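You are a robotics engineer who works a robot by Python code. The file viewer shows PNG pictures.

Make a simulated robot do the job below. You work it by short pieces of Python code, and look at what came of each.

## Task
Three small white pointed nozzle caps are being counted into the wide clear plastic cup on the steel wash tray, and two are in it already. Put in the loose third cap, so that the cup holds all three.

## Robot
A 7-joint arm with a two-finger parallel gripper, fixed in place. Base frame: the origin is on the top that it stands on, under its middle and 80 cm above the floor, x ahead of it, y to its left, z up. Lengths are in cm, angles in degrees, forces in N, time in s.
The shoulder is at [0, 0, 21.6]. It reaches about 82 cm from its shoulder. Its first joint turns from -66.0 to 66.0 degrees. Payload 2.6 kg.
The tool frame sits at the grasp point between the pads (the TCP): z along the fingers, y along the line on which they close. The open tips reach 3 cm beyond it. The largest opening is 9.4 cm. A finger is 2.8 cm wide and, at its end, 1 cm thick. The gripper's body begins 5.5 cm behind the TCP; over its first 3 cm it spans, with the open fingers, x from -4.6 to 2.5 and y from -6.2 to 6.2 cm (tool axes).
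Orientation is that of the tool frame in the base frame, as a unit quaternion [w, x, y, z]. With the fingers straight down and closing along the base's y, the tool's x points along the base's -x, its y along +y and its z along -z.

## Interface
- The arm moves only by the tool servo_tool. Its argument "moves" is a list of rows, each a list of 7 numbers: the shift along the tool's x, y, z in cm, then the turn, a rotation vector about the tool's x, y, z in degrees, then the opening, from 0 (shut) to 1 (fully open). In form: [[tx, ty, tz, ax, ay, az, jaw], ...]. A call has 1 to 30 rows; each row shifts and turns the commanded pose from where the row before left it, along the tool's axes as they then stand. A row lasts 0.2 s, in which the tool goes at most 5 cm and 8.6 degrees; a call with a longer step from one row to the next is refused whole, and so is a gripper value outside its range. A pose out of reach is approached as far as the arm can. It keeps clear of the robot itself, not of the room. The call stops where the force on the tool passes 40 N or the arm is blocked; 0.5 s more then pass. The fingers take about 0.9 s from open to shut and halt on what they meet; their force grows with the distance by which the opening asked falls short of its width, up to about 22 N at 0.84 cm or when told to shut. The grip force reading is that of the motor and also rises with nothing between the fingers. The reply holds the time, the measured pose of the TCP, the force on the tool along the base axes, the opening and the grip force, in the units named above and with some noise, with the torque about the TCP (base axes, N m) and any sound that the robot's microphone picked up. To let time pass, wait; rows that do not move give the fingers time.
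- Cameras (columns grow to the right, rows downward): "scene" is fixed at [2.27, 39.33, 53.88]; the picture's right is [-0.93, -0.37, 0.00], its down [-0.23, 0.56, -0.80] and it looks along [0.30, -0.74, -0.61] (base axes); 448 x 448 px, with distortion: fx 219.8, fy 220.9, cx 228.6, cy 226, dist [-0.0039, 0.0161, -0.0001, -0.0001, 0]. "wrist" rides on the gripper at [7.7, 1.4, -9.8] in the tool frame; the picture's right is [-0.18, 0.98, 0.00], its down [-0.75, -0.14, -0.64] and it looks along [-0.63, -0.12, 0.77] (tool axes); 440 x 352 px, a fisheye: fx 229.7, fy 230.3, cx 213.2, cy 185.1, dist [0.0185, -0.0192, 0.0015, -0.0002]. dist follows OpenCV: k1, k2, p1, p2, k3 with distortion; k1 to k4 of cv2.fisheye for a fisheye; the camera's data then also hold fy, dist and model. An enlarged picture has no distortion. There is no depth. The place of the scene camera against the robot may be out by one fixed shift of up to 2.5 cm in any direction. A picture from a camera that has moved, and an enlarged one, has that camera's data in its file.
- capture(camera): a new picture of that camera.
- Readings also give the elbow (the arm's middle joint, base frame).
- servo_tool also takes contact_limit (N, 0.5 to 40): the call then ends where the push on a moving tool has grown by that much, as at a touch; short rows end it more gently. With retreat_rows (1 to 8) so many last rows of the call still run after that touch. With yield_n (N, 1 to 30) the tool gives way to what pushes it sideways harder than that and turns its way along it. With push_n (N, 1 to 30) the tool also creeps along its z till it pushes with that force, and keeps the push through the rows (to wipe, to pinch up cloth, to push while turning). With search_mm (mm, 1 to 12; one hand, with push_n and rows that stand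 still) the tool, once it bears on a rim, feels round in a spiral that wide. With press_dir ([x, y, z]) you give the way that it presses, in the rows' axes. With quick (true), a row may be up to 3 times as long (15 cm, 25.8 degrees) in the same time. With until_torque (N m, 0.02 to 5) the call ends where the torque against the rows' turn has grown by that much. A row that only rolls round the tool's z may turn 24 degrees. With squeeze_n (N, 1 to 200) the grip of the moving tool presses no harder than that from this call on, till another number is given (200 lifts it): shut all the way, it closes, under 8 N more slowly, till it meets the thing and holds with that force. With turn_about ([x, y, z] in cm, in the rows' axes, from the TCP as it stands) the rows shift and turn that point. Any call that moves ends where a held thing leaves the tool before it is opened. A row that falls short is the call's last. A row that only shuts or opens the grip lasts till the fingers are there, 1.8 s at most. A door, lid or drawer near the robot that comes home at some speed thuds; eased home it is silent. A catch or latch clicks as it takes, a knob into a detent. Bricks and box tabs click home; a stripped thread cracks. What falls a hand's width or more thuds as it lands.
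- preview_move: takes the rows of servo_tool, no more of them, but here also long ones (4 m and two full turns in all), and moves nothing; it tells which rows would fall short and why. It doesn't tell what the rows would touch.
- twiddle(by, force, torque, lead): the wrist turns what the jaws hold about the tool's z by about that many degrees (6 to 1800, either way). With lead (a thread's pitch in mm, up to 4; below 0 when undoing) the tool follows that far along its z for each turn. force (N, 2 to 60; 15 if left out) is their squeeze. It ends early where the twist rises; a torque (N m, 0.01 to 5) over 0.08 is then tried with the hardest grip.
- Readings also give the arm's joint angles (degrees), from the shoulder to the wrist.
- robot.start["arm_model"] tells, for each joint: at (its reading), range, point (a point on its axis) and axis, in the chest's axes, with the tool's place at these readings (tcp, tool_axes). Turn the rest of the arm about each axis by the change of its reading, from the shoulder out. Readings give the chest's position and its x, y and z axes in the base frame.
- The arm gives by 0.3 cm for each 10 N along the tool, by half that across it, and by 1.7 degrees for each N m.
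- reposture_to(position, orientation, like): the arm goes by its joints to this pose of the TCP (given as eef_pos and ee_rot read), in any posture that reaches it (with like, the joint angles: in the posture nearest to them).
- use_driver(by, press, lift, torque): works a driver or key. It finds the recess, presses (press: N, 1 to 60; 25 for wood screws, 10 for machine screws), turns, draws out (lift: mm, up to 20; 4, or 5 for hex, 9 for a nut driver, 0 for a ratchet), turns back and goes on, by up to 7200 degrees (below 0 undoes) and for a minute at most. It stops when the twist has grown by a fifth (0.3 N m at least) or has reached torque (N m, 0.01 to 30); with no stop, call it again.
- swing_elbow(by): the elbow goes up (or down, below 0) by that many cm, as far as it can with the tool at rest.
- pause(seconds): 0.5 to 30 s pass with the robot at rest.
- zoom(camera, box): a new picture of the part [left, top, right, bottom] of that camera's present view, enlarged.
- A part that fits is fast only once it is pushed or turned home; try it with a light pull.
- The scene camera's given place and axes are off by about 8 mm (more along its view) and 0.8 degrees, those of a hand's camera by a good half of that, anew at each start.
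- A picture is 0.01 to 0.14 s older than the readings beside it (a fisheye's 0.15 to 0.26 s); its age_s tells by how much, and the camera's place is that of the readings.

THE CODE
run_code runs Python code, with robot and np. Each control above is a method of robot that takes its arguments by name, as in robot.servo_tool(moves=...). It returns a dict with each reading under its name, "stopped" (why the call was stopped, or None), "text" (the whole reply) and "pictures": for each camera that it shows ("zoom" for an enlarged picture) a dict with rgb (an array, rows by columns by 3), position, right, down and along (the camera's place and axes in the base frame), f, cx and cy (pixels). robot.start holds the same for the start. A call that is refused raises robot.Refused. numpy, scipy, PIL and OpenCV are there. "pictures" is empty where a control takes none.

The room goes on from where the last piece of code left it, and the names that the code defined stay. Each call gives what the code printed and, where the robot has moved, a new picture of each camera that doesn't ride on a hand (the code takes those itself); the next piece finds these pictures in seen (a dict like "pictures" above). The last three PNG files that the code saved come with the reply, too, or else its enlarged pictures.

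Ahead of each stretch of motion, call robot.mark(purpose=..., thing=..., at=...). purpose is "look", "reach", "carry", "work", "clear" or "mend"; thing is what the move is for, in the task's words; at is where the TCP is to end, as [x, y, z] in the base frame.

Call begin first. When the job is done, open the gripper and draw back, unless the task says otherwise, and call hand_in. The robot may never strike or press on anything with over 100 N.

Request:
begin()

```text
The code runs in /workdir/runs/start0.
clock: 0.0
eef_pos: [44.71, -6.7, 31.6]
ee_rot: [0.0, 0.0, 1.0, 0.0]
ft_force: [0.6, -0.5, 0.6]
moment: [0.01, -0.02, -0.04]
width: 9.4
grasp_force: 0.0
joint angles: [7.7, 21.8, -1.3, 69.3, -34.0, 107.9, -43.5]
elbow: [13.75, -1.72, 49.34]
chest position: [-0.01, 0.03, 21.59]
chest axes: [[1.0, 0.0004, 0.0], [-0.0004, 1.0, 0.0], [0.0, 0.0, 1.0]]
at 0 s; pictures: scene
```

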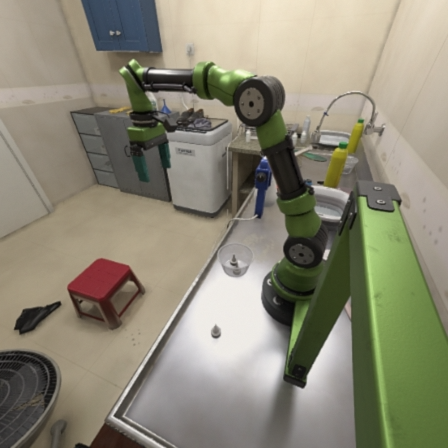

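```python
from PIL import Image
import json
print({k:v for k,v in robot.start.items() if k!='pictures'})
def save(p,name,scale=1):
    im=Image.fromarray(np.asarray(p['rgb']).astype('uint8'))
    if scale!=1: im=im.resize((int(im.width*scale),int(im.height*scale)),Image.LANCZOS)
    im.save(name)
def meta(p): return {k:v for k,v in p.items() if k!='rgb'}
s=robot.capture(camera='scene')['pictures']['scene']; save(s,'s0.png',2); print(meta(s))
z=robot.zoom(camera='scene',box=[170,230,290,350])['pictures']['zoom']; save(z,'z0.png',2); print(meta(z), z['rgb'].shape)
w=robot.capture(camera='wrist')['pictures']['wrist']; save(w,'w0.png',2); print(meta(w))
```

```text
{'stopped': None, 'text': 'clock: 0.0\neef_pos: [44.71, -6.7, 31.6]\nee_rot: [0.0, 0.0, 1.0, 0.0]\nft_force: [0.6, -0.5, 0.6]\nmoment: [0.01, -0.02, -0.04]\nwidth: 9.4\ngrasp_force: 0.0\njoint angles: [7.7, 21.8, -1.3, 69.3, -34.0, 107.9, -43.5]\nelbow: [13.75, -1.72, 49.34]\nchest position: [-0.01, 0.03, 21.59]\nchest axes: [[1.0, 0.0004, 0.0], [-0.0004, 1.0, 0.0], [0.0, 0.0, 1.0]]', 'clock': 0.0, 'eef_pos': [44.71, -6.7, 31.6], 'ee_rot': [0.0, 0.0, 1.0, 0.0], 'ft_force': [0.6, -0.5, 0.6], 'moment': [0.01, -0.02, -0.04], 'width': 9.4, 'grasp_force': 0.0, 'joint angles': [7.7, 21.8, -1.3, 69.3, -34.0, 107.9, -43.5], 'elbow': [13.75, -1.72, 49.34], 'chest position': [-0.01, 0.03, 21.59], 'chest axes': [[1.0, 0.0004, 0.0], [-0.0004, 1.0, 0.0], [0.0, 0.0, 1.0]], 'arm_model': {'at': [7.75, 21.83, -1.3, 69.3, -34.02, 107.91, -43.48], 'range': [[-64.0, 64.0], [-84.0, 118.0], [-147.0, 147.0], [2.0, 147.0], [-164.0, 164.0], [-164.0, 164.0], [-172.0, 172.0]], 'point': [[0.0, 0.0, -11.6], [0.0, 0.0, 0.0], [3.43, -0.47, 8.63], [13.97, -1.96, 27.75], [23.82, -3.49, 30.33], [44.64, -6.78, 29.92], [44.64, -6.78, 23.42]], 'axis':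 [[0.0, 0.0, -1.0], [0.1348, 0.9909, 0.0], [0.3684, -0.0501, 0.9283], [0.1556, 0.9878, -0.0084], [0.9876, -0.1558, -0.0195], [0.5957, 0.6285, -0.5002], [0.0001, -0.0001, -1.0]], 'slides': [False, False, False, False, False, False, False], 'tcp': [44.64, -6.78, 9.92], 'tool_axes': [[-1.0, -0.0003, -0.0001], [-0.0003, 1.0, -0.0001], [0.0001, -0.0001, -1.0]]}}
{'position': array([ 2.27, 39.33, 53.88]), 'right': array([-0.9278, -0.3731,  0.    ]), 'down': array([-0.2263,  0.5628, -0.795 ]), 'along': array([ 0.2966, -0.7376, -0.6066]), 'f': 219.8, 'cx': 228.6, 'cy': 226.0, 'fy': 220.9, 'dist': array([-0.0039,  0.0161, -0.0001, -0.0001,  0.    ]), 'model': 'radial', 'age_s': 0.024}
{'position': array([ 2.27, 39.33, 53.88]), 'right': array([-0.9278, -0.3731,  0.    ]), 'down': array([-0.2263,  0.5628, -0.795 ]), 'along': array([ 0.2966, -0.7376, -0.6066]), 'f': 820.6, 'cx': 218.6, 'cy': -13.7, 'age_s': 0.024} (448, 448, 3)
{'position': array([36.91, -5.41, 41.18]), 'right': array([1.841e-01, 9.829e-01, 1.000e-04]), 'down': array([ 0.7534, -0.1412,  0.6423]), 'along': array([ 0.6314, -0.1181, -0.7665]), 'f': 229.7, 'cx': 213.2, 'cy': 185.1, 'fy': 230.3, 'dist': array([ 0.0185, -0.0192,  0.0015, -0.0002]), 'model': 'fisheye', 'age_s': 0.216}
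at 0 s; pictures: s0.png, z0.png, w0.png
```

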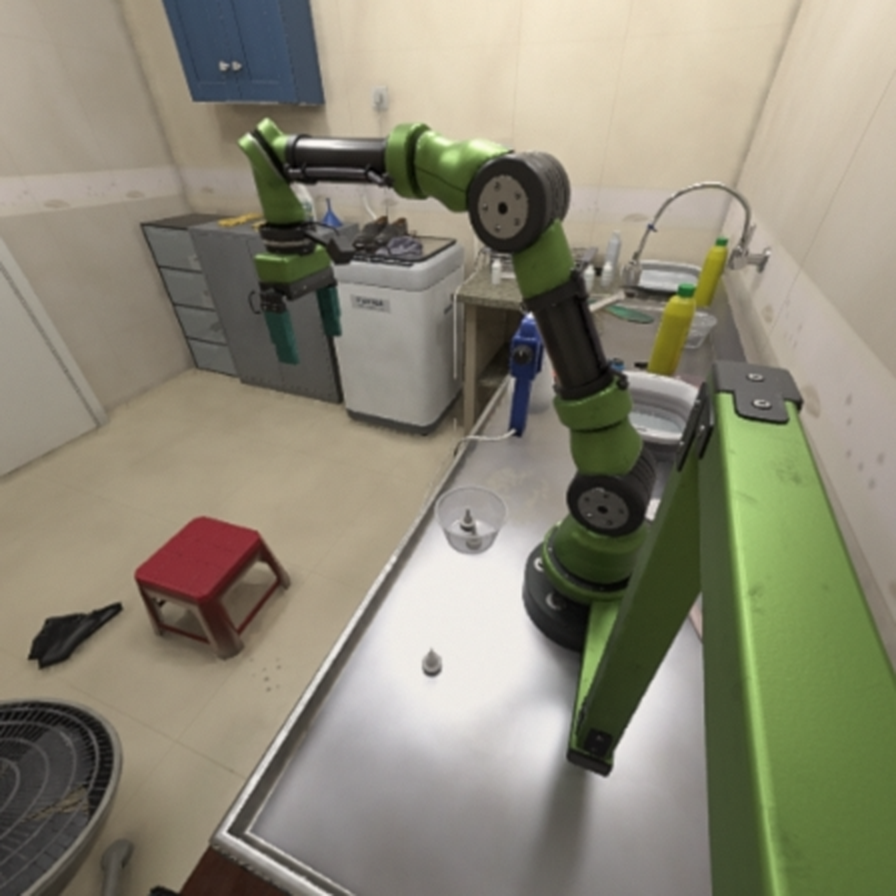

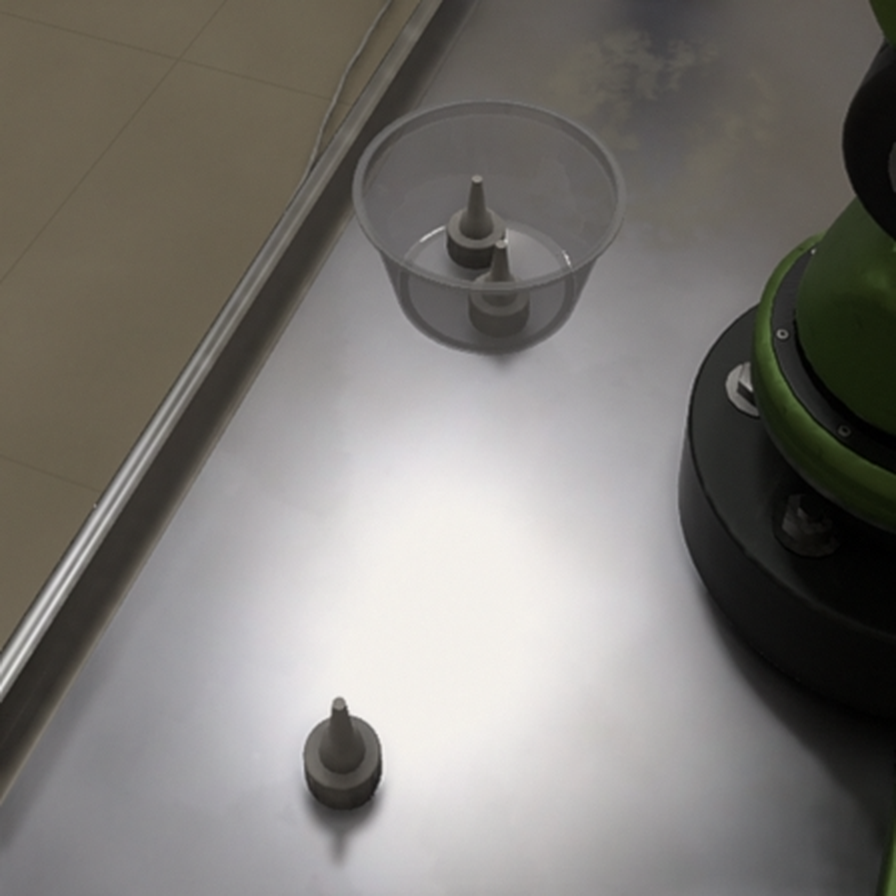

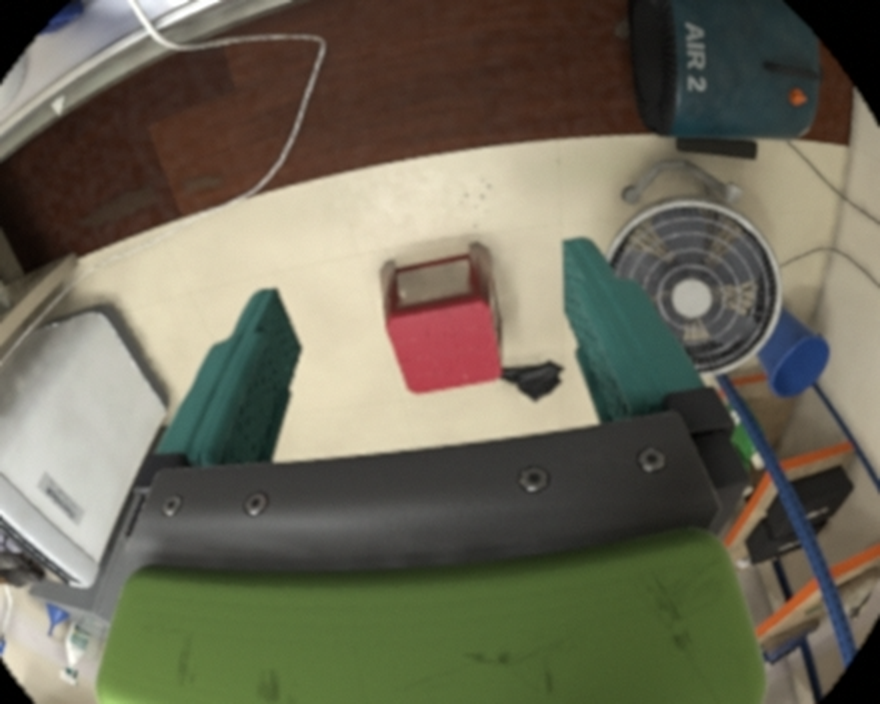

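```python
import cv2
def ray(p,u,v):
    fx=p['f']; fy=p.get('fy',fx)
    if p.get('model')=='fisheye':
        K=np.array([[fx,0,p['cx']],[0,fy,p['cy']],[0,0,1.]])
        xd=(u-p['cx'])/fx; yd=(v-p['cy'])/fy
        td=np.hypot(xd,yd); t=td; k=p['dist']
        for _ in range(30):
            t=td/(1+k[0]*t**2+k[1]*t**4+k[2]*t**6+k[3]*t**8)
        d=np.array([xd/td*np.sin(t),yd/td*np.sin(t),np.cos(t)])
    elif 'dist' in p:
        K=np.array([[fx,0,p['cx']],[0,fy,p['cy']],[0,0,1.]])
        x,y=cv2.undistortPoints(np.array([[[u,v]]],float),K,np.array(p['dist'],float))[0,0]
        d=np.array([x,y,1.])
    else:
        d=np.array([(u-p['cx'])/fx,(v-p['cy'])/fy,1.])
    D=d[0]*np.array(p['right'])+d[1]*np.array(p['down'])+d[2]*np.array(p['along'])
    return np.array(p['position'],float),D/np.linalg.norm(D)
def onz(p,u,v,zz):
    o,d=ray(p,u,v); return o+d*(zz-o[2])/d[2]
def proj(p,P):
    P=np.atleast_2d(P)-np.array(p['position'])
    x=P@p['right'];y=P@p['down'];zz=P@p['along']
    fx=p['f']; fy=p.get('fy',fx)
    if p.get('model')=='fisheye':
        r=np.hypot(x,y); t=np.arctan2(r,zz); k=p['dist']
        td=t*(1+k[0]*t**2+k[1]*t**4+k[2]*t**6+k[3]*t**8)
        return np.c_[p['cx']+fx*td*x/r,p['cy']+fy*td*y/r]
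    x=x/zz;y=y/zz
    if 'dist' in p:
        k=p['dist']; r2=x*x+y*y; f=1+k[0]*r2+k[1]*r2*r2
        x,y=x*f,y*f
    return np.c_[p['cx']+fx*x,p['cy']+fy*y]
za=robot.zoom(camera='scene',box=[191,306,241,356])['pictures']['zoom']; save(za,'za.png',2); print(meta(za))
zb=robot.zoom(camera='scene',box=[206,230,266,290])['pictures']['zoom']; save(zb,'zb.png',2); print(meta(zb))
zc=robot.zoom(camera='scene',box=[100,95,200,195])['pictures']['zoom']; save(zc,'zc.png',2); print(meta(zc))
print(onz(z,343/2,775/2,0), onz(z,490/2,287/2,0))
for h in (3,4,5,6,7): print(h,onz(z,339/2,703/2,h), onz(z,490/2,193/2,h), onz(z,353/2,193/2,h),onz(z,627/2,197/2,h))
```

```text
{'position': array([ 2.27, 39.33, 53.88]), 'right': array([-0.9278, -0.3731,  0.    ]), 'down': array([-0.2263,  0.5628, -0.795 ]), 'along': array([ 0.2966, -0.7376, -0.6066]), 'f': 1969.2, 'cx': 337.0, 'cy': -711.9, 'age_s': 0.024}
{'position': array([ 2.27, 39.33, 53.88]), 'right': array([-0.9278, -0.3731,  0.    ]), 'down': array([-0.2263,  0.5628, -0.795 ]), 'along': array([ 0.2966, -0.7376, -0.6066]), 'f': 1642.3, 'cx': 168.6, 'cy': -28.8, 'age_s': 0.024}
{'position': array([ 2.27, 39.33, 53.88]), 'right': array([-0.9278, -0.3731,  0.    ]), 'down': array([-0.2263,  0.5628, -0.795 ]), 'along': array([ 0.2966, -0.7376, -0.6066]), 'f': 985.4, 'cx': 576.0, 'cy': 584.9, 'age_s': 0.024}
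[ 1.52198425e+01  1.54549048e+01 -7.10542736e-15] [18.13089563 -6.23567565  0.        ]
3 [15.58864041 14.70565723  3.        ] [19.12825998 -8.74421663  3.        ] [24.65221944 -6.52284427  3.        ] [ 13.53436599 -10.73177916   3.        ]
4 [15.32687468 15.18962623  4.        ] [18.79692626 -7.79936174  4.        ] [24.21231733 -5.62164844  4.        ] [13.31297515 -9.74786054  4.        ]
5 [15.06510894 15.67359523  5.        ] [18.46559253 -6.85450686  5.        ] [23.77241521 -4.7204526   5.        ] [13.0915843  -8.76394193  5.        ]
6 [14.80334321 16.15756423  6.        ] [18.13425881 -5.90965197  6.        ] [23.3325131  -3.81925676  6.        ] [12.87019346 -7.78002331  6.        ]
7 [14.54157748 16.64153323  7.        ] [17.80292508 -4.96479708  7.        ] [22.89261099 -2.91806092  7.        ] [12.64880262 -6.7961047   7.        ]
at 0 s; pictures: za.png, zb.png, zc.png
```

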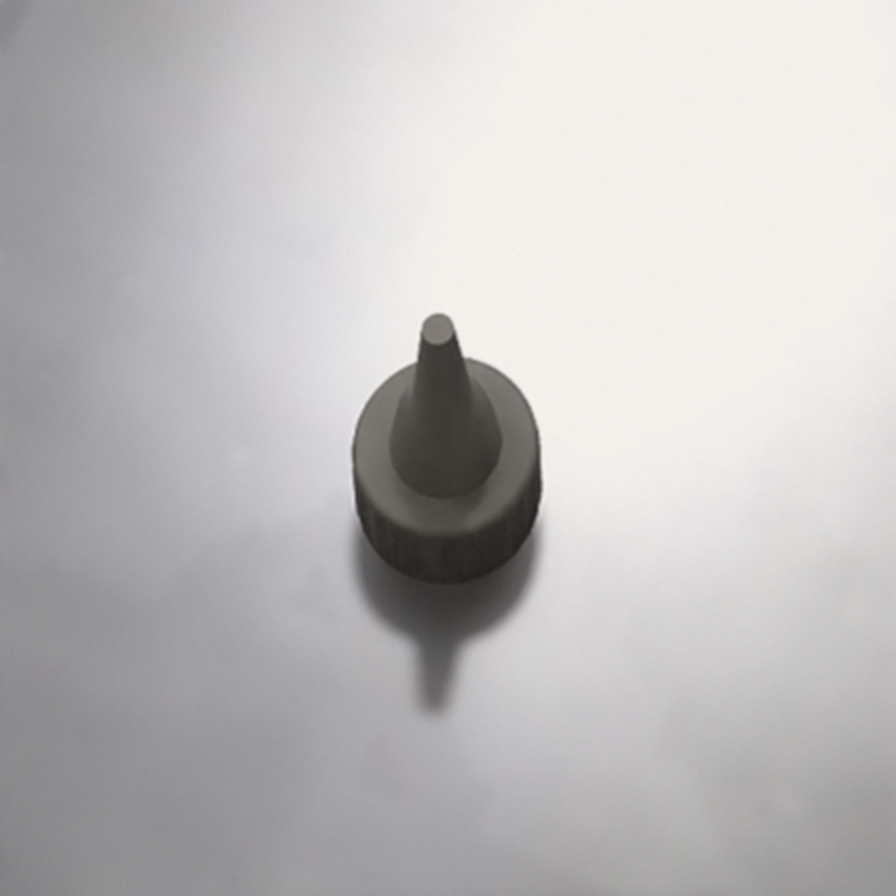

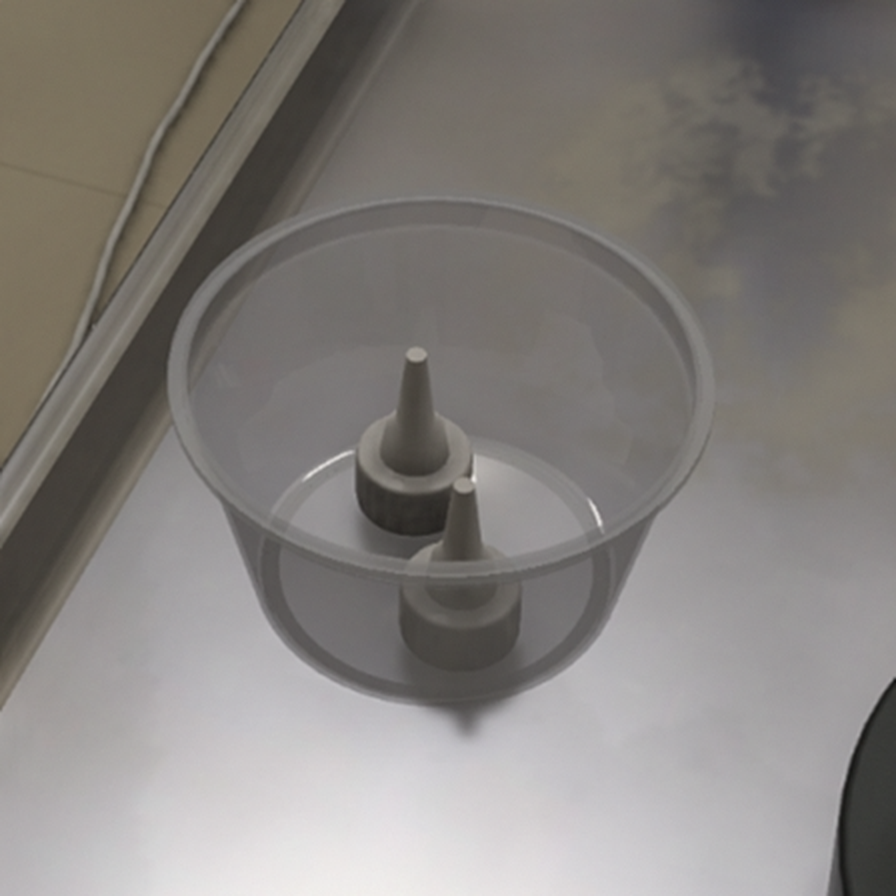

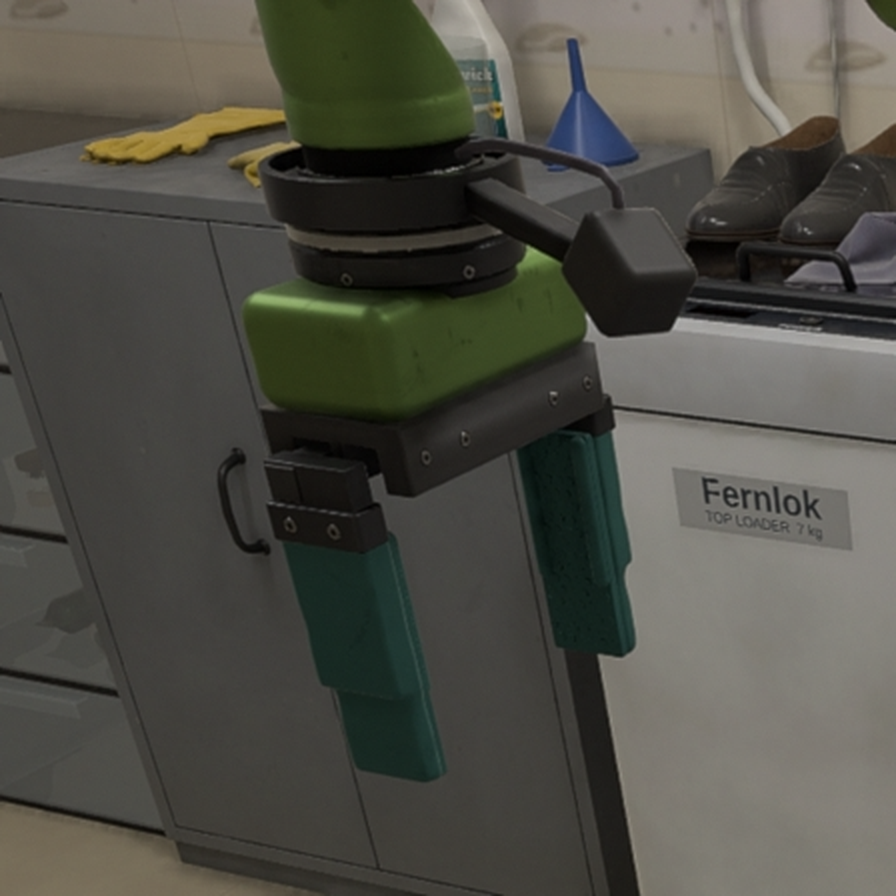

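```python
from scipy.optimize import least_squares
from scipy.spatial.transform import Rotation as Rot, Slerp
from PIL import ImageDraw
def circ(c,r,n=72):
    t=np.linspace(0,2*np.pi,n); return np.c_[c[0]+r*np.cos(t),c[1]+r*np.sin(t),np.full(n,c[2])]
def overlay(p,polys,name,scale=2):
    im=Image.fromarray(np.asarray(p['rgb']).astype('uint8')); im=im.resize((im.width*scale,im.height*scale),Image.LANCZOS)
    d=ImageDraw.Draw(im)
    for P in polys:
        uv=(proj(p,np.array(P,float))+0.5)*scale-0.5
        d.line([tuple(a) for a in uv],fill=(255,0,0),width=1)
    im.save(name)
def px(u,v,s=2): return ((u+.5)/s-.5,(v+.5)/s-.5)
def fitc(p,pts,h):
    Q=np.array([onz(p,*px(*a),h)[:2] for a in pts])
    r=least_squares(lambda x:np.hypot(*(Q-x[:2]).T)-x[2],[*Q.mean(0),2]); return r.x.round(2),np.abs(r.fun).max().round(2)
rim=[(168,375),(440,197),(715,390),(440,577),(222,501),(656,513),(300,217),(600,231)]
bot=[(440,704),(270,620),(608,625),(350,689),(530,688)]
print('bottom',fitc(zb,bot,0))
for h in (5,5.5,6,6.5): print(h,fitc(zb,rim,h))
print('cap bottom',fitc(za,[(447,583),(365,540),(532,535),(400,572),(495,571)],0))
for h in (1.2,1.4,1.6,1.8): print(h,fitc(za,[(353,455),(540,445),(447,536),(470,358),(400,368)],h))
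for h in (4,4.3,4.6): print(h,onz(za,*px(437,329),h),onz(zb,*px(416,354),h+.2),onz(zb,*px(463,485),h+.2))
T=np.array([44.71,-6.7,28.6])
polys=[]
for sg in (1,-1):
    polys.append([T+[a,sg*b,0] for a,b in [(-1.4,4.7),(1.4,4.7),(1.4,5.7),(-1.4,5.7),(-1.4,4.7)]])
overlay(zc,polys,'o1.png')
zd=robot.zoom(camera='scene',box=[240,200,440,400])['pictures']['zoom']
overlay(zd,[circ([0,0,0],9),circ([0,0,4],9),[[0,0,0],[0,0,21.6]]],'o2.png')
print(onz(s,295,385,0),onz(s,295,378,3))
```

```text
bottom (array([18.38, -6.55,  4.02]), np.float64(0.05))
5 (array([18.61, -7.1 ,  5.69]), np.float64(0.12))
5.5 (array([18.45, -6.62,  5.63]), np.float64(0.12))
6 (array([18.28, -6.15,  5.57]), np.float64(0.12))
6.5 (array([18.11, -5.67,  5.51]), np.float64(0.12))
cap bottom (array([15.31, 15.22,  1.36]), np.float64(0.01))
1.2 (array([15.29, 15.27,  1.26]), np.float64(0.02))
1.4 (array([15.24, 15.37,  1.26]), np.float64(0.02))
1.6 (array([15.19, 15.46,  1.25]), np.float64(0.02))
1.8 (array([15.14, 15.55,  1.25]), np.float64(0.02))
4 [15.35205334 15.19314473  4.        ] [19.58927606 -8.23588861  4.2       ] [17.34331883 -5.03984248  4.2       ]
4.3 [15.27337218 15.33831427  4.3       ] [19.48469106 -7.94865499  4.5       ] [17.25229637 -4.77190865  4.5       ]
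4.6 [15.19469103 15.4834838   4.6       ] [19.38010606 -7.66142136  4.8       ] [17.16127392 -4.50397482  4.8       ]
[-4.3754096  18.90465504  0.        ] [-3.83674039 18.85019764  3.        ]
at 0 s; pictures: o1.png, o2.png
```

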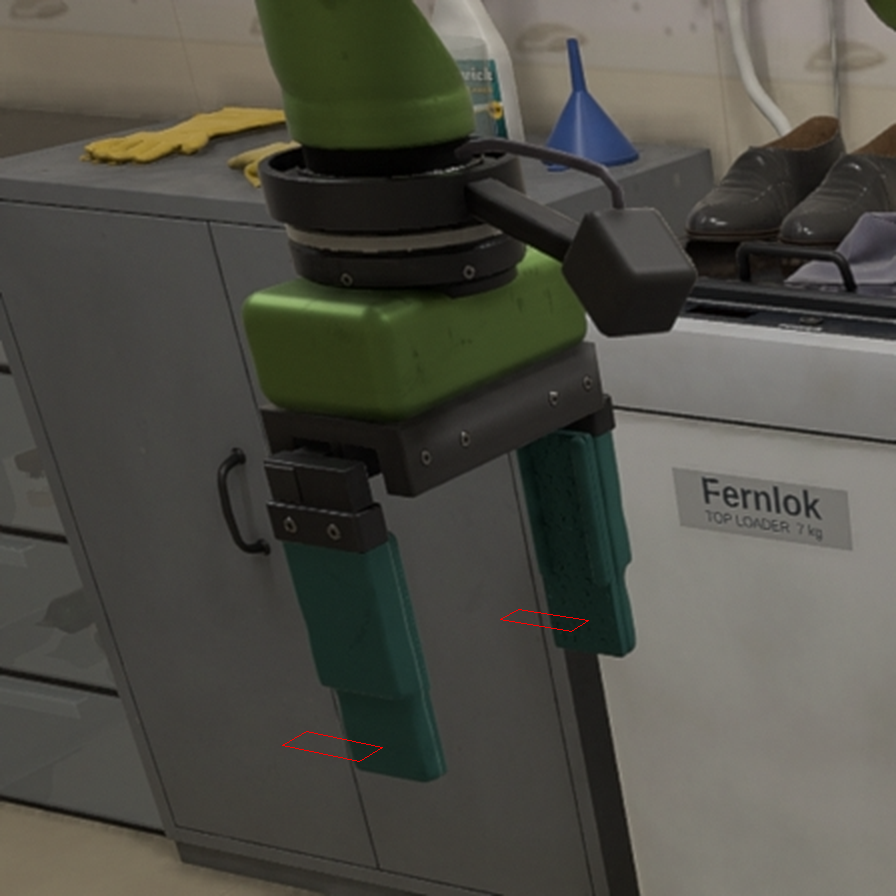

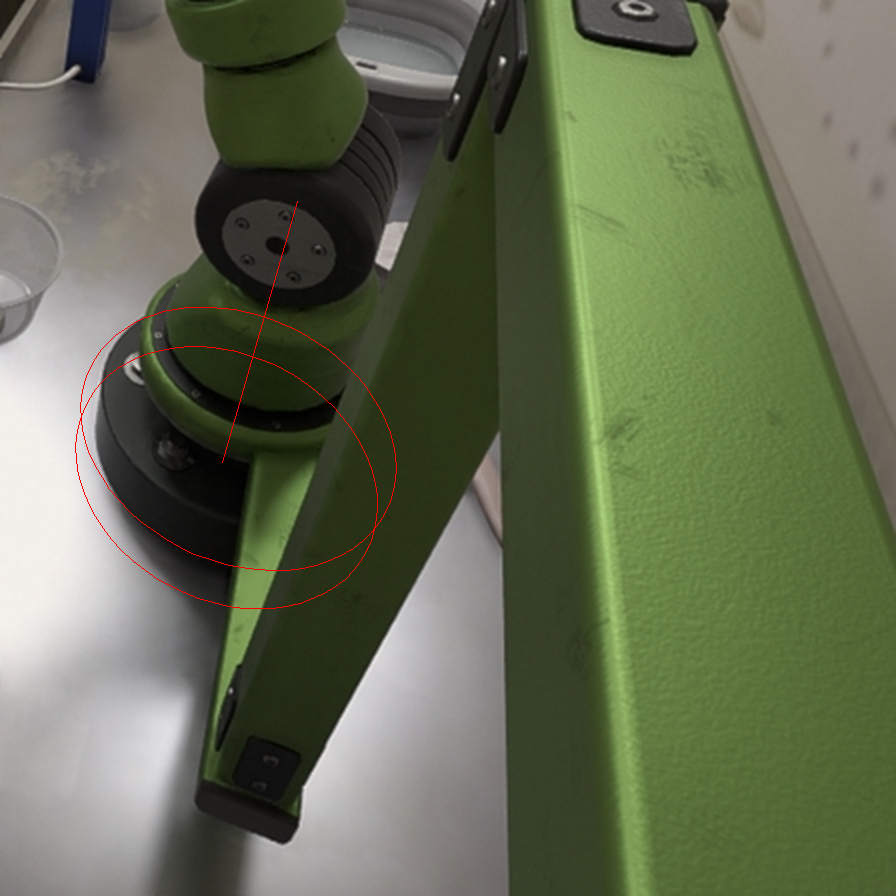

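```python
ze=robot.zoom(camera='scene',box=[130,143,176,189])['pictures']['zoom']; 
def bright(p,name,g=0.6,scale=2):
    a=(np.asarray(p['rgb'])/255.)**g*255
    im=Image.fromarray(a.astype('uint8')); im.resize((im.width*scale,im.height*scale),Image.LANCZOS).save(name)
bright(ze,'ze.png')
zf=robot.zoom(camera='scene',box=[250,225,355,330])['pictures']['zoom']; bright(zf,'zf.png')
zg=robot.zoom(camera='scene',box=[225,70,295,140])['pictures']['zoom']; bright(zg,'zg.png')
```

```text
at 0 s; pictures: ze.png, zf.png, zg.png
```

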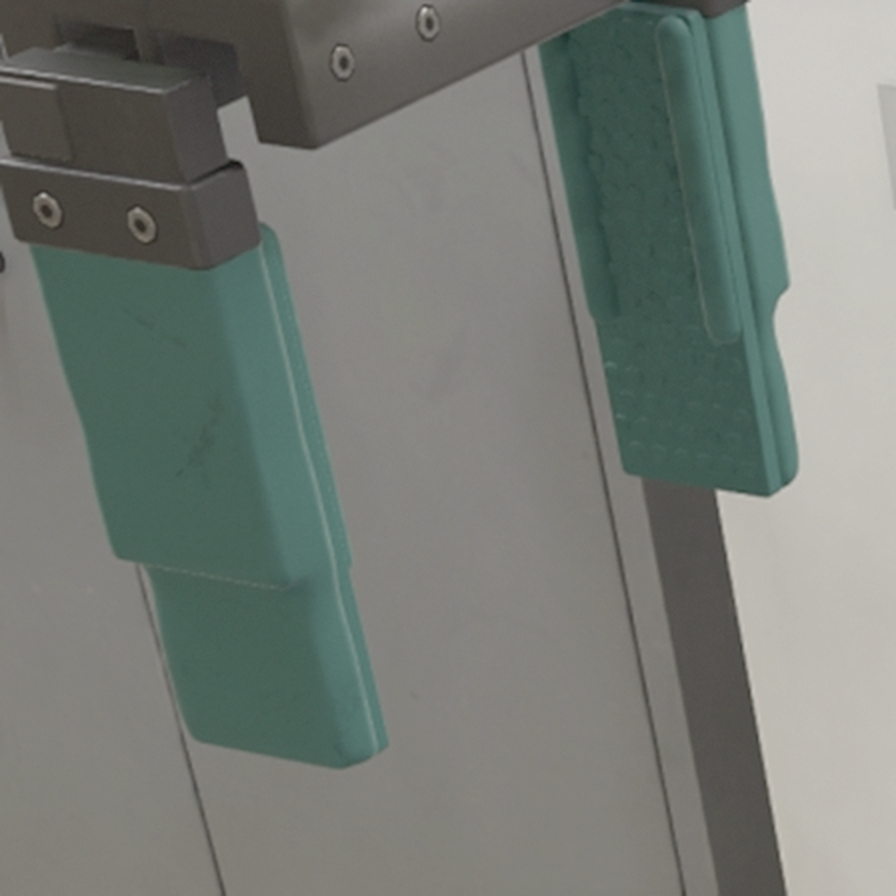

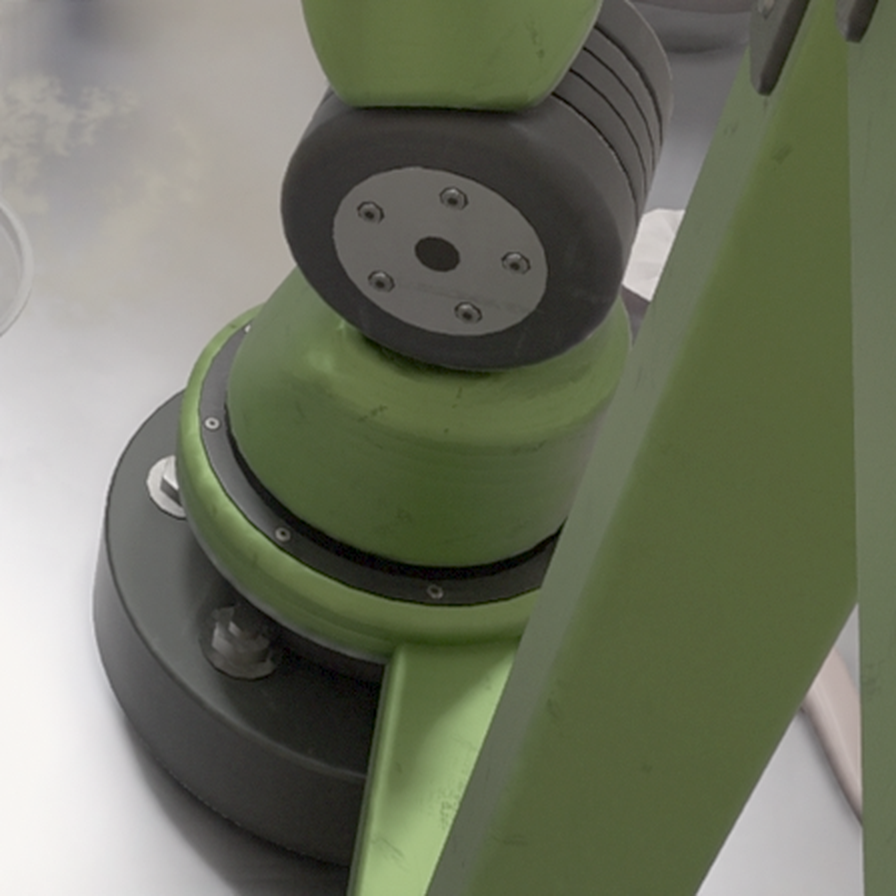

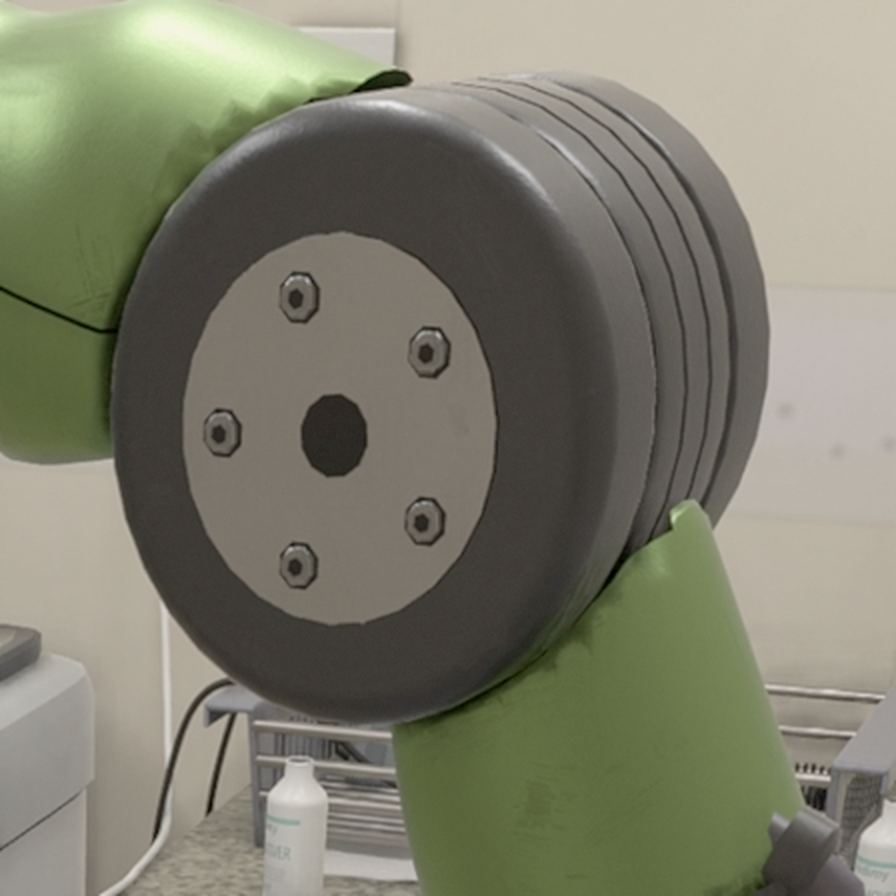

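```python
def adj(p,x):
    q=dict(p); R=Rot.from_rotvec(np.radians(x[3:6])).as_matrix()
    q['position']=np.array(p['position'])+x[:3]
    for k in ('right','down','along'): q[k]=R@np.array(p[k])
    return q
def rayres(p,uv,P):
    o,d=ray(p,*px(*uv)); v=np.array(P)-o; return v-d*(v@d)
obs=[(ze,(625,473),T+[1.35,-4.7,0]),(ze,(772,498),T+[-1.35,-4.7,0]),(ze,(389,746),T+[-1.35,4.7,0])]
basebot=[(96,630),(122,708),(165,770),(230,822),(300,852),(345,864)]
basetop=[(180,392),(130,440),(105,525),(120,605),(180,695),(270,755),(360,778)]
ring=[(212,423),(282,534),(435,592)]
def res(x):
    r=[]
    for p,uv,P in obs: r+=list(rayres(adj(p,x),uv,P)/0.1)
    r+=list(rayres(adj(zf,x),(437,254),np.array([0,0,21.6])+x[6]*np.array([.1348,.9909,0]))/0.15)
    r+=list(rayres(adj(zg,x),(334,435),np.array([13.9,-1.85,49.34])+x[7]*np.array([.1556,.9878,-.0084]))/0.2)
    q=adj(zf,x)
    r+=[(np.hypot(*onz(q,*px(*a),0)[:2])-x[8])/0.1 for a in basebot]
    r+=[(np.hypot(*onz(q,*px(*a),x[9])[:2])-x[8]+0.1)/0.1 for a in basetop]
    r+=list(x[:3]/1.5)+list(x[3:6]/0.6)
    return np.array(r)
f=least_squares(res,[0,0,0,0,0,0,4,4,9,3]); X=f.x; print(X.round(2),np.abs(f.fun).max())
print('cup bottom',fitc(adj(zb,X),bot,0))
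for h in (5.5,6): print(h,fitc(adj(zb,X),rim,h))
print('cap bottom',fitc(adj(za,X),[(447,583),(365,540),(532,535),(400,572),(495,571)],0))
for h in (4,4.3): print(h,onz(adj(za,X),*px(437,329),h),onz(adj(zb,X),*px(416,354),h+.2),onz(adj(zb,X),*px(463,485),h+.2))
```

```text
[-0.18  2.43  1.97  0.29 -0.29 -0.03  4.14  2.85  8.48  4.26] 2.082053936659239
cup bottom (array([19.  , -5.4 ,  4.16]), np.float64(0.05))
5.5 (array([19.1 , -5.66,  5.83]), np.float64(0.13))
6 (array([18.93, -5.19,  5.77]), np.float64(0.13))
cap bottom (array([15.86, 17.07,  1.41]), np.float64(0.01))
4 [15.92419197 16.95893774  4.        ] [20.278627   -7.28037241  4.2       ] [17.95397021 -3.97136287  4.2       ]
4.3 [15.84412326 17.10245759  4.3       ] [20.17295388 -6.9954938   4.5       ] [17.86180072 -3.70570586  4.5       ]
at 0 s; pictures: none, as the robot has not moved
```

```python
R0=Rot.from_quat([0,1,0,0])
def Ry(yaw): return Rot.from_euler('z',yaw,degrees=True)*R0
def q2R(q): return Rot.from_quat([q[1],q[2],q[3],q[0]])
def rows_from(p,R,poses):
    rows=[]
    for (p2,R2,j) in poses:
        rows.append([*map(float,R.inv().apply(np.array(p2)-p)),*map(float,np.degrees((R.inv()*R2).as_rotvec())),float(j)])
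        p,R=np.array(p2,float),R2
    return rows
def ease(n):
    t=np.arange(1,n+1)/n; return t*t*(3-2*t)
def bez(P,t):
    P=[np.array(a,float) for a in P]
    while len(P)>1: P=[a*(1-t)+b*t for a,b in zip(P[:-1],P[1:])]
    return P[0]
def path(P,Ra,Rb,ja,jb,n):
    sl=Slerp([0,1],Rot.concatenate([Ra,Rb]))
    return [(bez(P,t),sl(min(t,1.0)),ja+(jb-ja)*t) for t in ease(n)]
cp=np.array([44.71,-6.7,31.6]); cR=R0
RG=Ry(35)
test=[([15.9,17,13],RG,.4),([15.9,17,5.6],RG,.4),([15.9,17,14],RG,.1),([21,6,14],RG,.1),([20.9,-4.1,14],RG,.1),([20.9,-4.1,5.8],RG,.1),([20.9,-4.1,18],RG,.3)]
print(robot.preview_move(moves=rows_from(cp,cR,test))['text'])
poses=path([cp,[28,10,27],[15.9,17,21],[15.9,17,13]],cR,RG,1,.4,18)
rows=rows_from(cp,cR,poses); print(np.round([np.linalg.norm(r[:3]) for r in rows],1))
print(robot.preview_move(moves=rows)['text'])
```

```text
would fall short: row 6 (row 6: joint 4 at its end (1 is at the shoulder); short by 4.5 cm and 0.0 degrees; another posture of the arm reaches the last pose)
[0.6 1.8 2.7 3.5 3.9 4.2 4.2 4.  3.7 3.3 2.9 2.4 2.  1.6 1.3 0.9 0.6 0.2]
every row is in reach
at 0 s; pictures: scene
```

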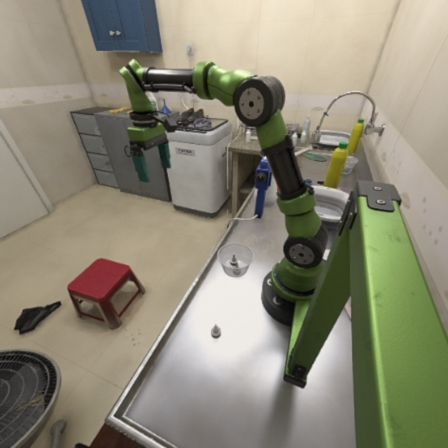

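```python
def RL(yaw,lean): return Rot.from_euler('z',yaw,degrees=True)*Rot.from_euler('y',lean,degrees=True)*R0
def tcp(tip,R): return np.array(tip,float)-3*R.apply([0,0,1])
for lean in (6,8,10):
    RG=RL(35,lean); print(lean,RG.apply([0,0,1]))
    test=[(tcp(a,RG),RG,.3) for a in ([15.9,17,10],[15.9,17,2.6],[15.9,17,11],[20,6,11],[20.7,-4.1,11],[20.7,-4.1,2.7],[20.7,-4.1,15])]
    print(robot.preview_move(moves=rows_from(cp,cR,test))['text'])
```

```text
6 [-0.0856247  -0.05995506 -0.9945219 ]
every row is in reach
8 [-0.11400393 -0.07982641 -0.99026807]
every row is in reach
10 [-0.14224426 -0.0996005  -0.98480775]
every row is in reach
at 0 s; pictures: scene
```

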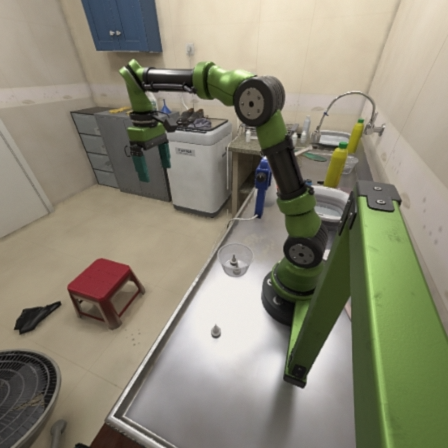

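```python
RG=RL(35,8)
goal=tcp([15.9,17,7.5],RG)
poses=path([cp,[28,10,27],goal+[0.5,0.3,8],goal],cR,RG,1,.35,18)
rows=rows_from(cp,cR,poses); print(max(np.linalg.norm(r[:3]) for r in rows))
pv=robot.preview_move(moves=rows)['text']; print(pv)
if 'every row' in pv:
    robot.mark(purpose='reach',thing='loose third nozzle cap',at=[float(a) for a in goal])
    r1=robot.servo_tool(moves=rows); print(r1['text']); cp,cR=goal,RG
    w1=robot.capture(camera='wrist')['pictures']['wrist']; save(w1,'w1.png',2)
    z1=robot.zoom(camera='scene',box=[180,280,250,350])['pictures']['zoom']; bright(z1,'z1.png')
```

```text
4.253825277884849
every row is in reach
clock: 4.0
eef_pos: [16.11, 17.15, 10.37]
ee_rot: [-0.067, -0.301, 0.951, -0.021]
ft_force: [0.9, 0.1, 0.0]
moment: [0.01, 0.03, 0.0]
width: 3.3
grasp_force: 0.1
joint angles: [-20.2, 3.6, 25.9, 137.5, -14.7, 54.9, -3.4]
elbow: [3.9, 2.89, 52.45]
joints allow a turn about the tool's z of: [170.0, -170.0]
chest position: [-0.01, 0.03, 21.59]
chest axes: [[1.0, 0.0, 0.0], [0.0, 1.0, 0.0], [0.0, 0.0, 1.0]]
at 4 s; pictures: scene, w1.png, z1.png
```

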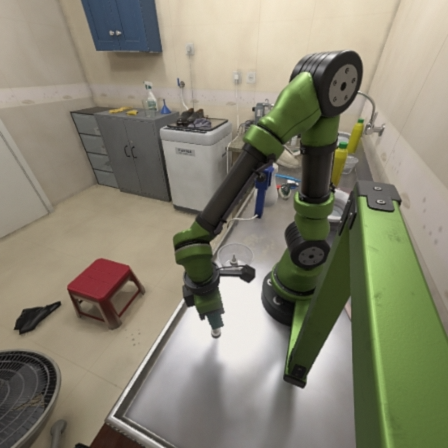

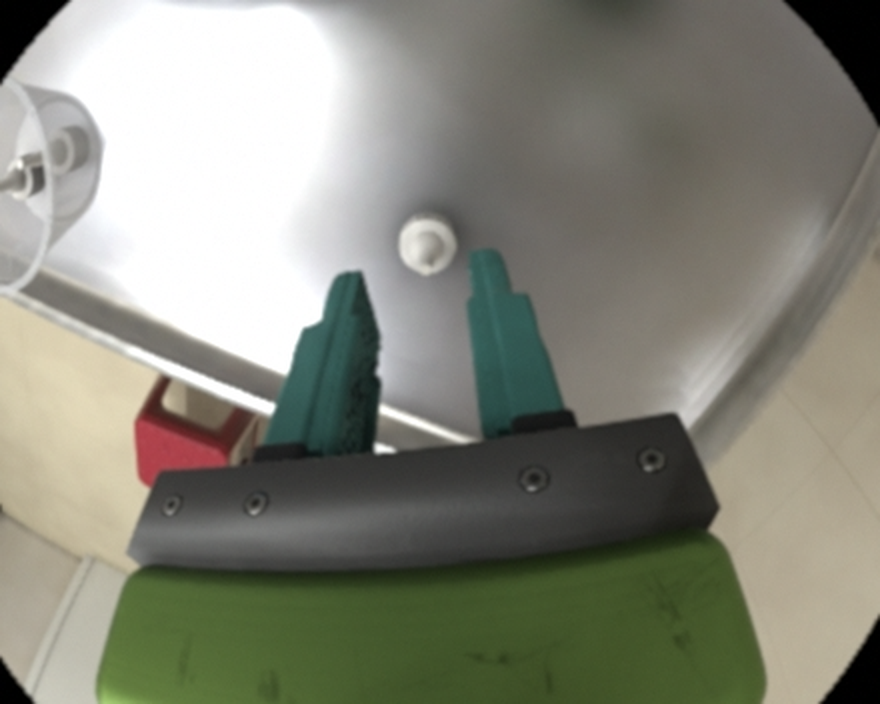

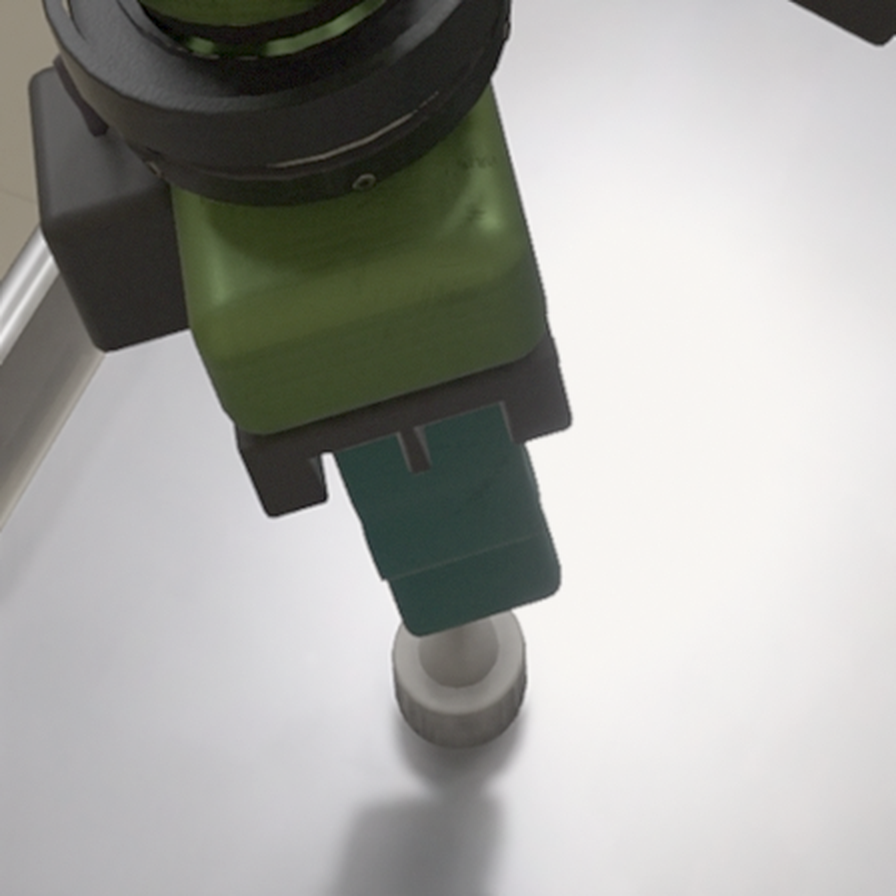

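```python
wz1=robot.zoom(camera='wrist',box=[155,85,275,205])['pictures']['zoom']; print(meta(wz1),wz1['rgb'].shape)
def fingers(r):
    P=np.array(r['eef_pos']); R=q2R(r['ee_rot']); h=r['width']/2; out=[]
    for sg in (1,-1):
        out.append([P+R.apply([a,sg*(h+b),3]) for a,b in [(-1.4,0),(1.4,0),(1.4,1),(-1.4,1),(-1.4,0)]])
    return out
def capm(c,z0=0): return [circ([c[0],c[1],z0],1.38),circ([c[0],c[1],z0+1.4],1.32),circ([c[0],c[1],z0+4.25],.22)]
overlay(wz1,fingers(r1)+capm([15.86,17.07]),'o1.png')
overlay(adj(z1,X),fingers(r1)+capm([15.86,17.07]),'o2.png')
save(wz1,'wz1.png',2)
```

```text
{'position': array([10.16, 14.69, 21.03]), 'right': array([-0.4152,  0.9094, -0.0261]), 'down': array([0.765 , 0.3644, 0.5311]), 'along': array([ 0.4924,  0.2005, -0.8469]), 'f': 772.0, 'cx': 212.8, 'cy': 369.0, 'age_s': 0.221} (440, 440, 3)
at 4 s; pictures: o1.png, o2.png, wz1.png
```

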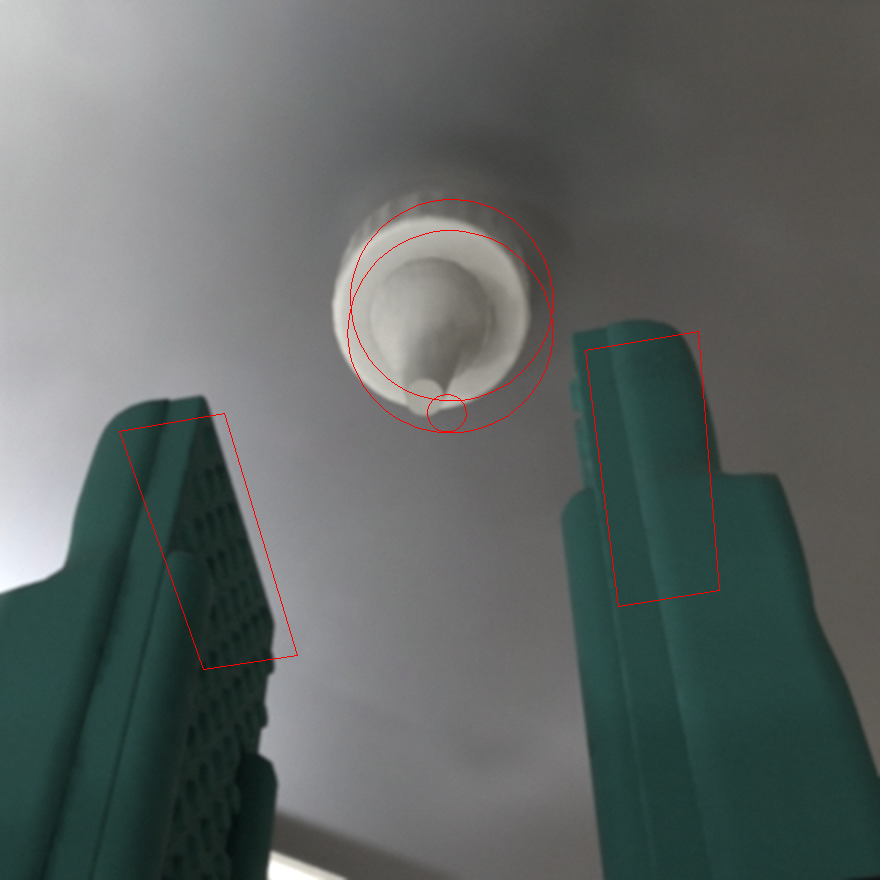

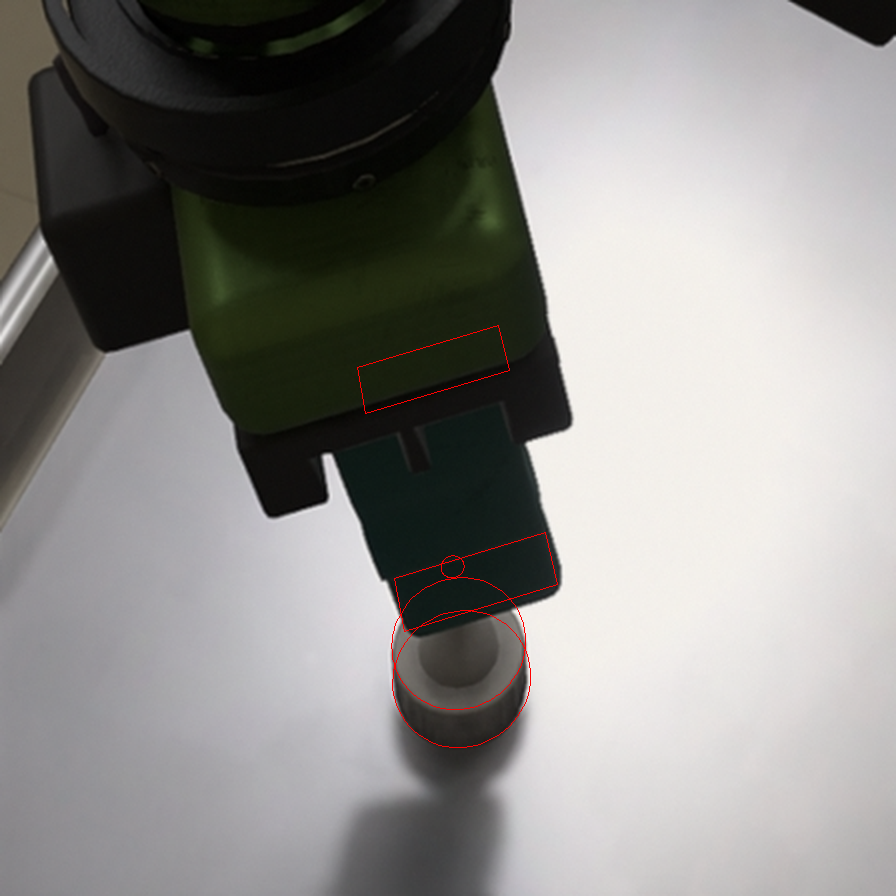

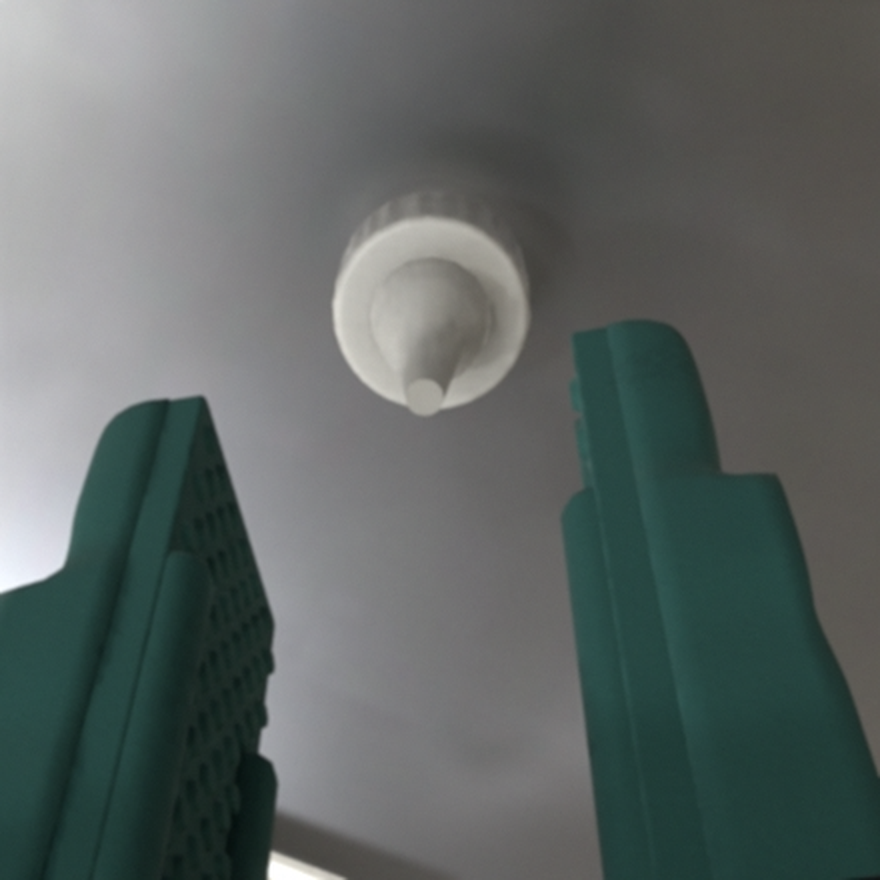

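```python
def adjw(p,r,y):
    # y: correction in tool frame
    Rt=q2R(r['ee_rot']); return adj(p,np.r_[Rt.apply(y[:3]),Rt.apply(y[3:6])])
def tp(r,v): return np.array(r['eef_pos'])+q2R(r['ee_rot']).apply(v)
r0=robot.start
wobs=[(wz1,r1,(204,396),[1.38,-1.65,3]),(wz1,r1,(574,332),[1.38,1.65,3]),(wz1,r1,(274,625),[-1.38,-1.65,3]),
      (w,r0,(277,289),[1.38,-4.7,3]),(w,r0,(563,241),[1.38,4.7,3])]
def res2(x):
    xs=x[:10]; y=x[10:16]; cx,cy,H,hb,rb,rb0=x[16:22]
    r=list(res(xs))
    for p,rr,uv,v in wobs: r+=list(rayres(adjw(p,rr,y),uv,tp(rr,v))/0.06)
    r+=list(y[:3]/0.3)+list(y[3:]/0.4)
    qa=adj(za,xs); qw=adjw(wz1,r1,y)
    r+=list(rayres(qa,(437,329),[cx,cy,H])/0.03)+list(rayres(qw,(425,397),[cx,cy,H])/0.03)
    for q,pts,h,rad in [(qa,[(447,583),(365,540),(532,535),(400,572),(495,571)],0,rb0),(qa,[(353,455),(540,445),(447,538),(470,358),(400,368)],hb,rb),
        (qw,[(333,310),(529,312),(430,216),(470,401),(365,385),(362,243),(500,243)],hb,rb),(qw,[(430,190)],0,rb0)]:
        r+=[(np.hypot(*(onz(q,*px(*a),h)[:2]-[cx,cy]))-rad)/0.03 for a in pts]
    r+=list(rayres(adj(z1,xs),(486,617),tp(r1,[0,2.65,2.9]))/0.1)
    return np.array(r)
f2=least_squares(res2,np.r_[X,np.zeros(6),15.9,17,4.3,1.4,1.3,1.35]); X2=f2.x[:10]; Y=f2.x[10:16]
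print(f2.x.round(2),np.abs(f2.fun).max())
print('cup bottom',fitc(adj(zb,X2),bot,0))
for h in (5.5,6): print(h,fitc(adj(zb,X2),rim,h))
for h in (4.3,4.6): print(h,onz(adj(zb,X2),*px(416,354),h),onz(adj(zb,X2),*px(463,485),h))
zh=robot.zoom(camera='scene',box=[222,250,248,276])['pictures']['zoom']; bright(zh,'zh.png')
```

```text
[ 1.000e-02  2.480e+00  1.930e+00  2.400e-01 -2.300e-01 -1.600e-01
  4.180e+00  3.050e+00  8.510e+00  4.270e+00 -8.000e-02  1.700e-01
 -3.600e-01 -7.000e-02 -8.000e-02 -1.500e-01  1.592e+01  1.707e+01
  4.260e+00  1.140e+00  1.300e+00  1.380e+00] 2.2886789648340233
cup bottom (array([19.01, -5.42,  4.16]), np.float64(0.05))
5.5 (array([19.12, -5.68,  5.83]), np.float64(0.13))
6 (array([18.96, -5.2 ,  5.77]), np.float64(0.13))
4.3 [20.25781991 -7.20898421  4.3       ] [17.94605216 -3.90175338  4.3       ]
4.6 [20.15310329 -6.92348101  4.6       ] [17.85480026 -3.63551291  4.6       ]
at 4 s; pictures: zh.png
```

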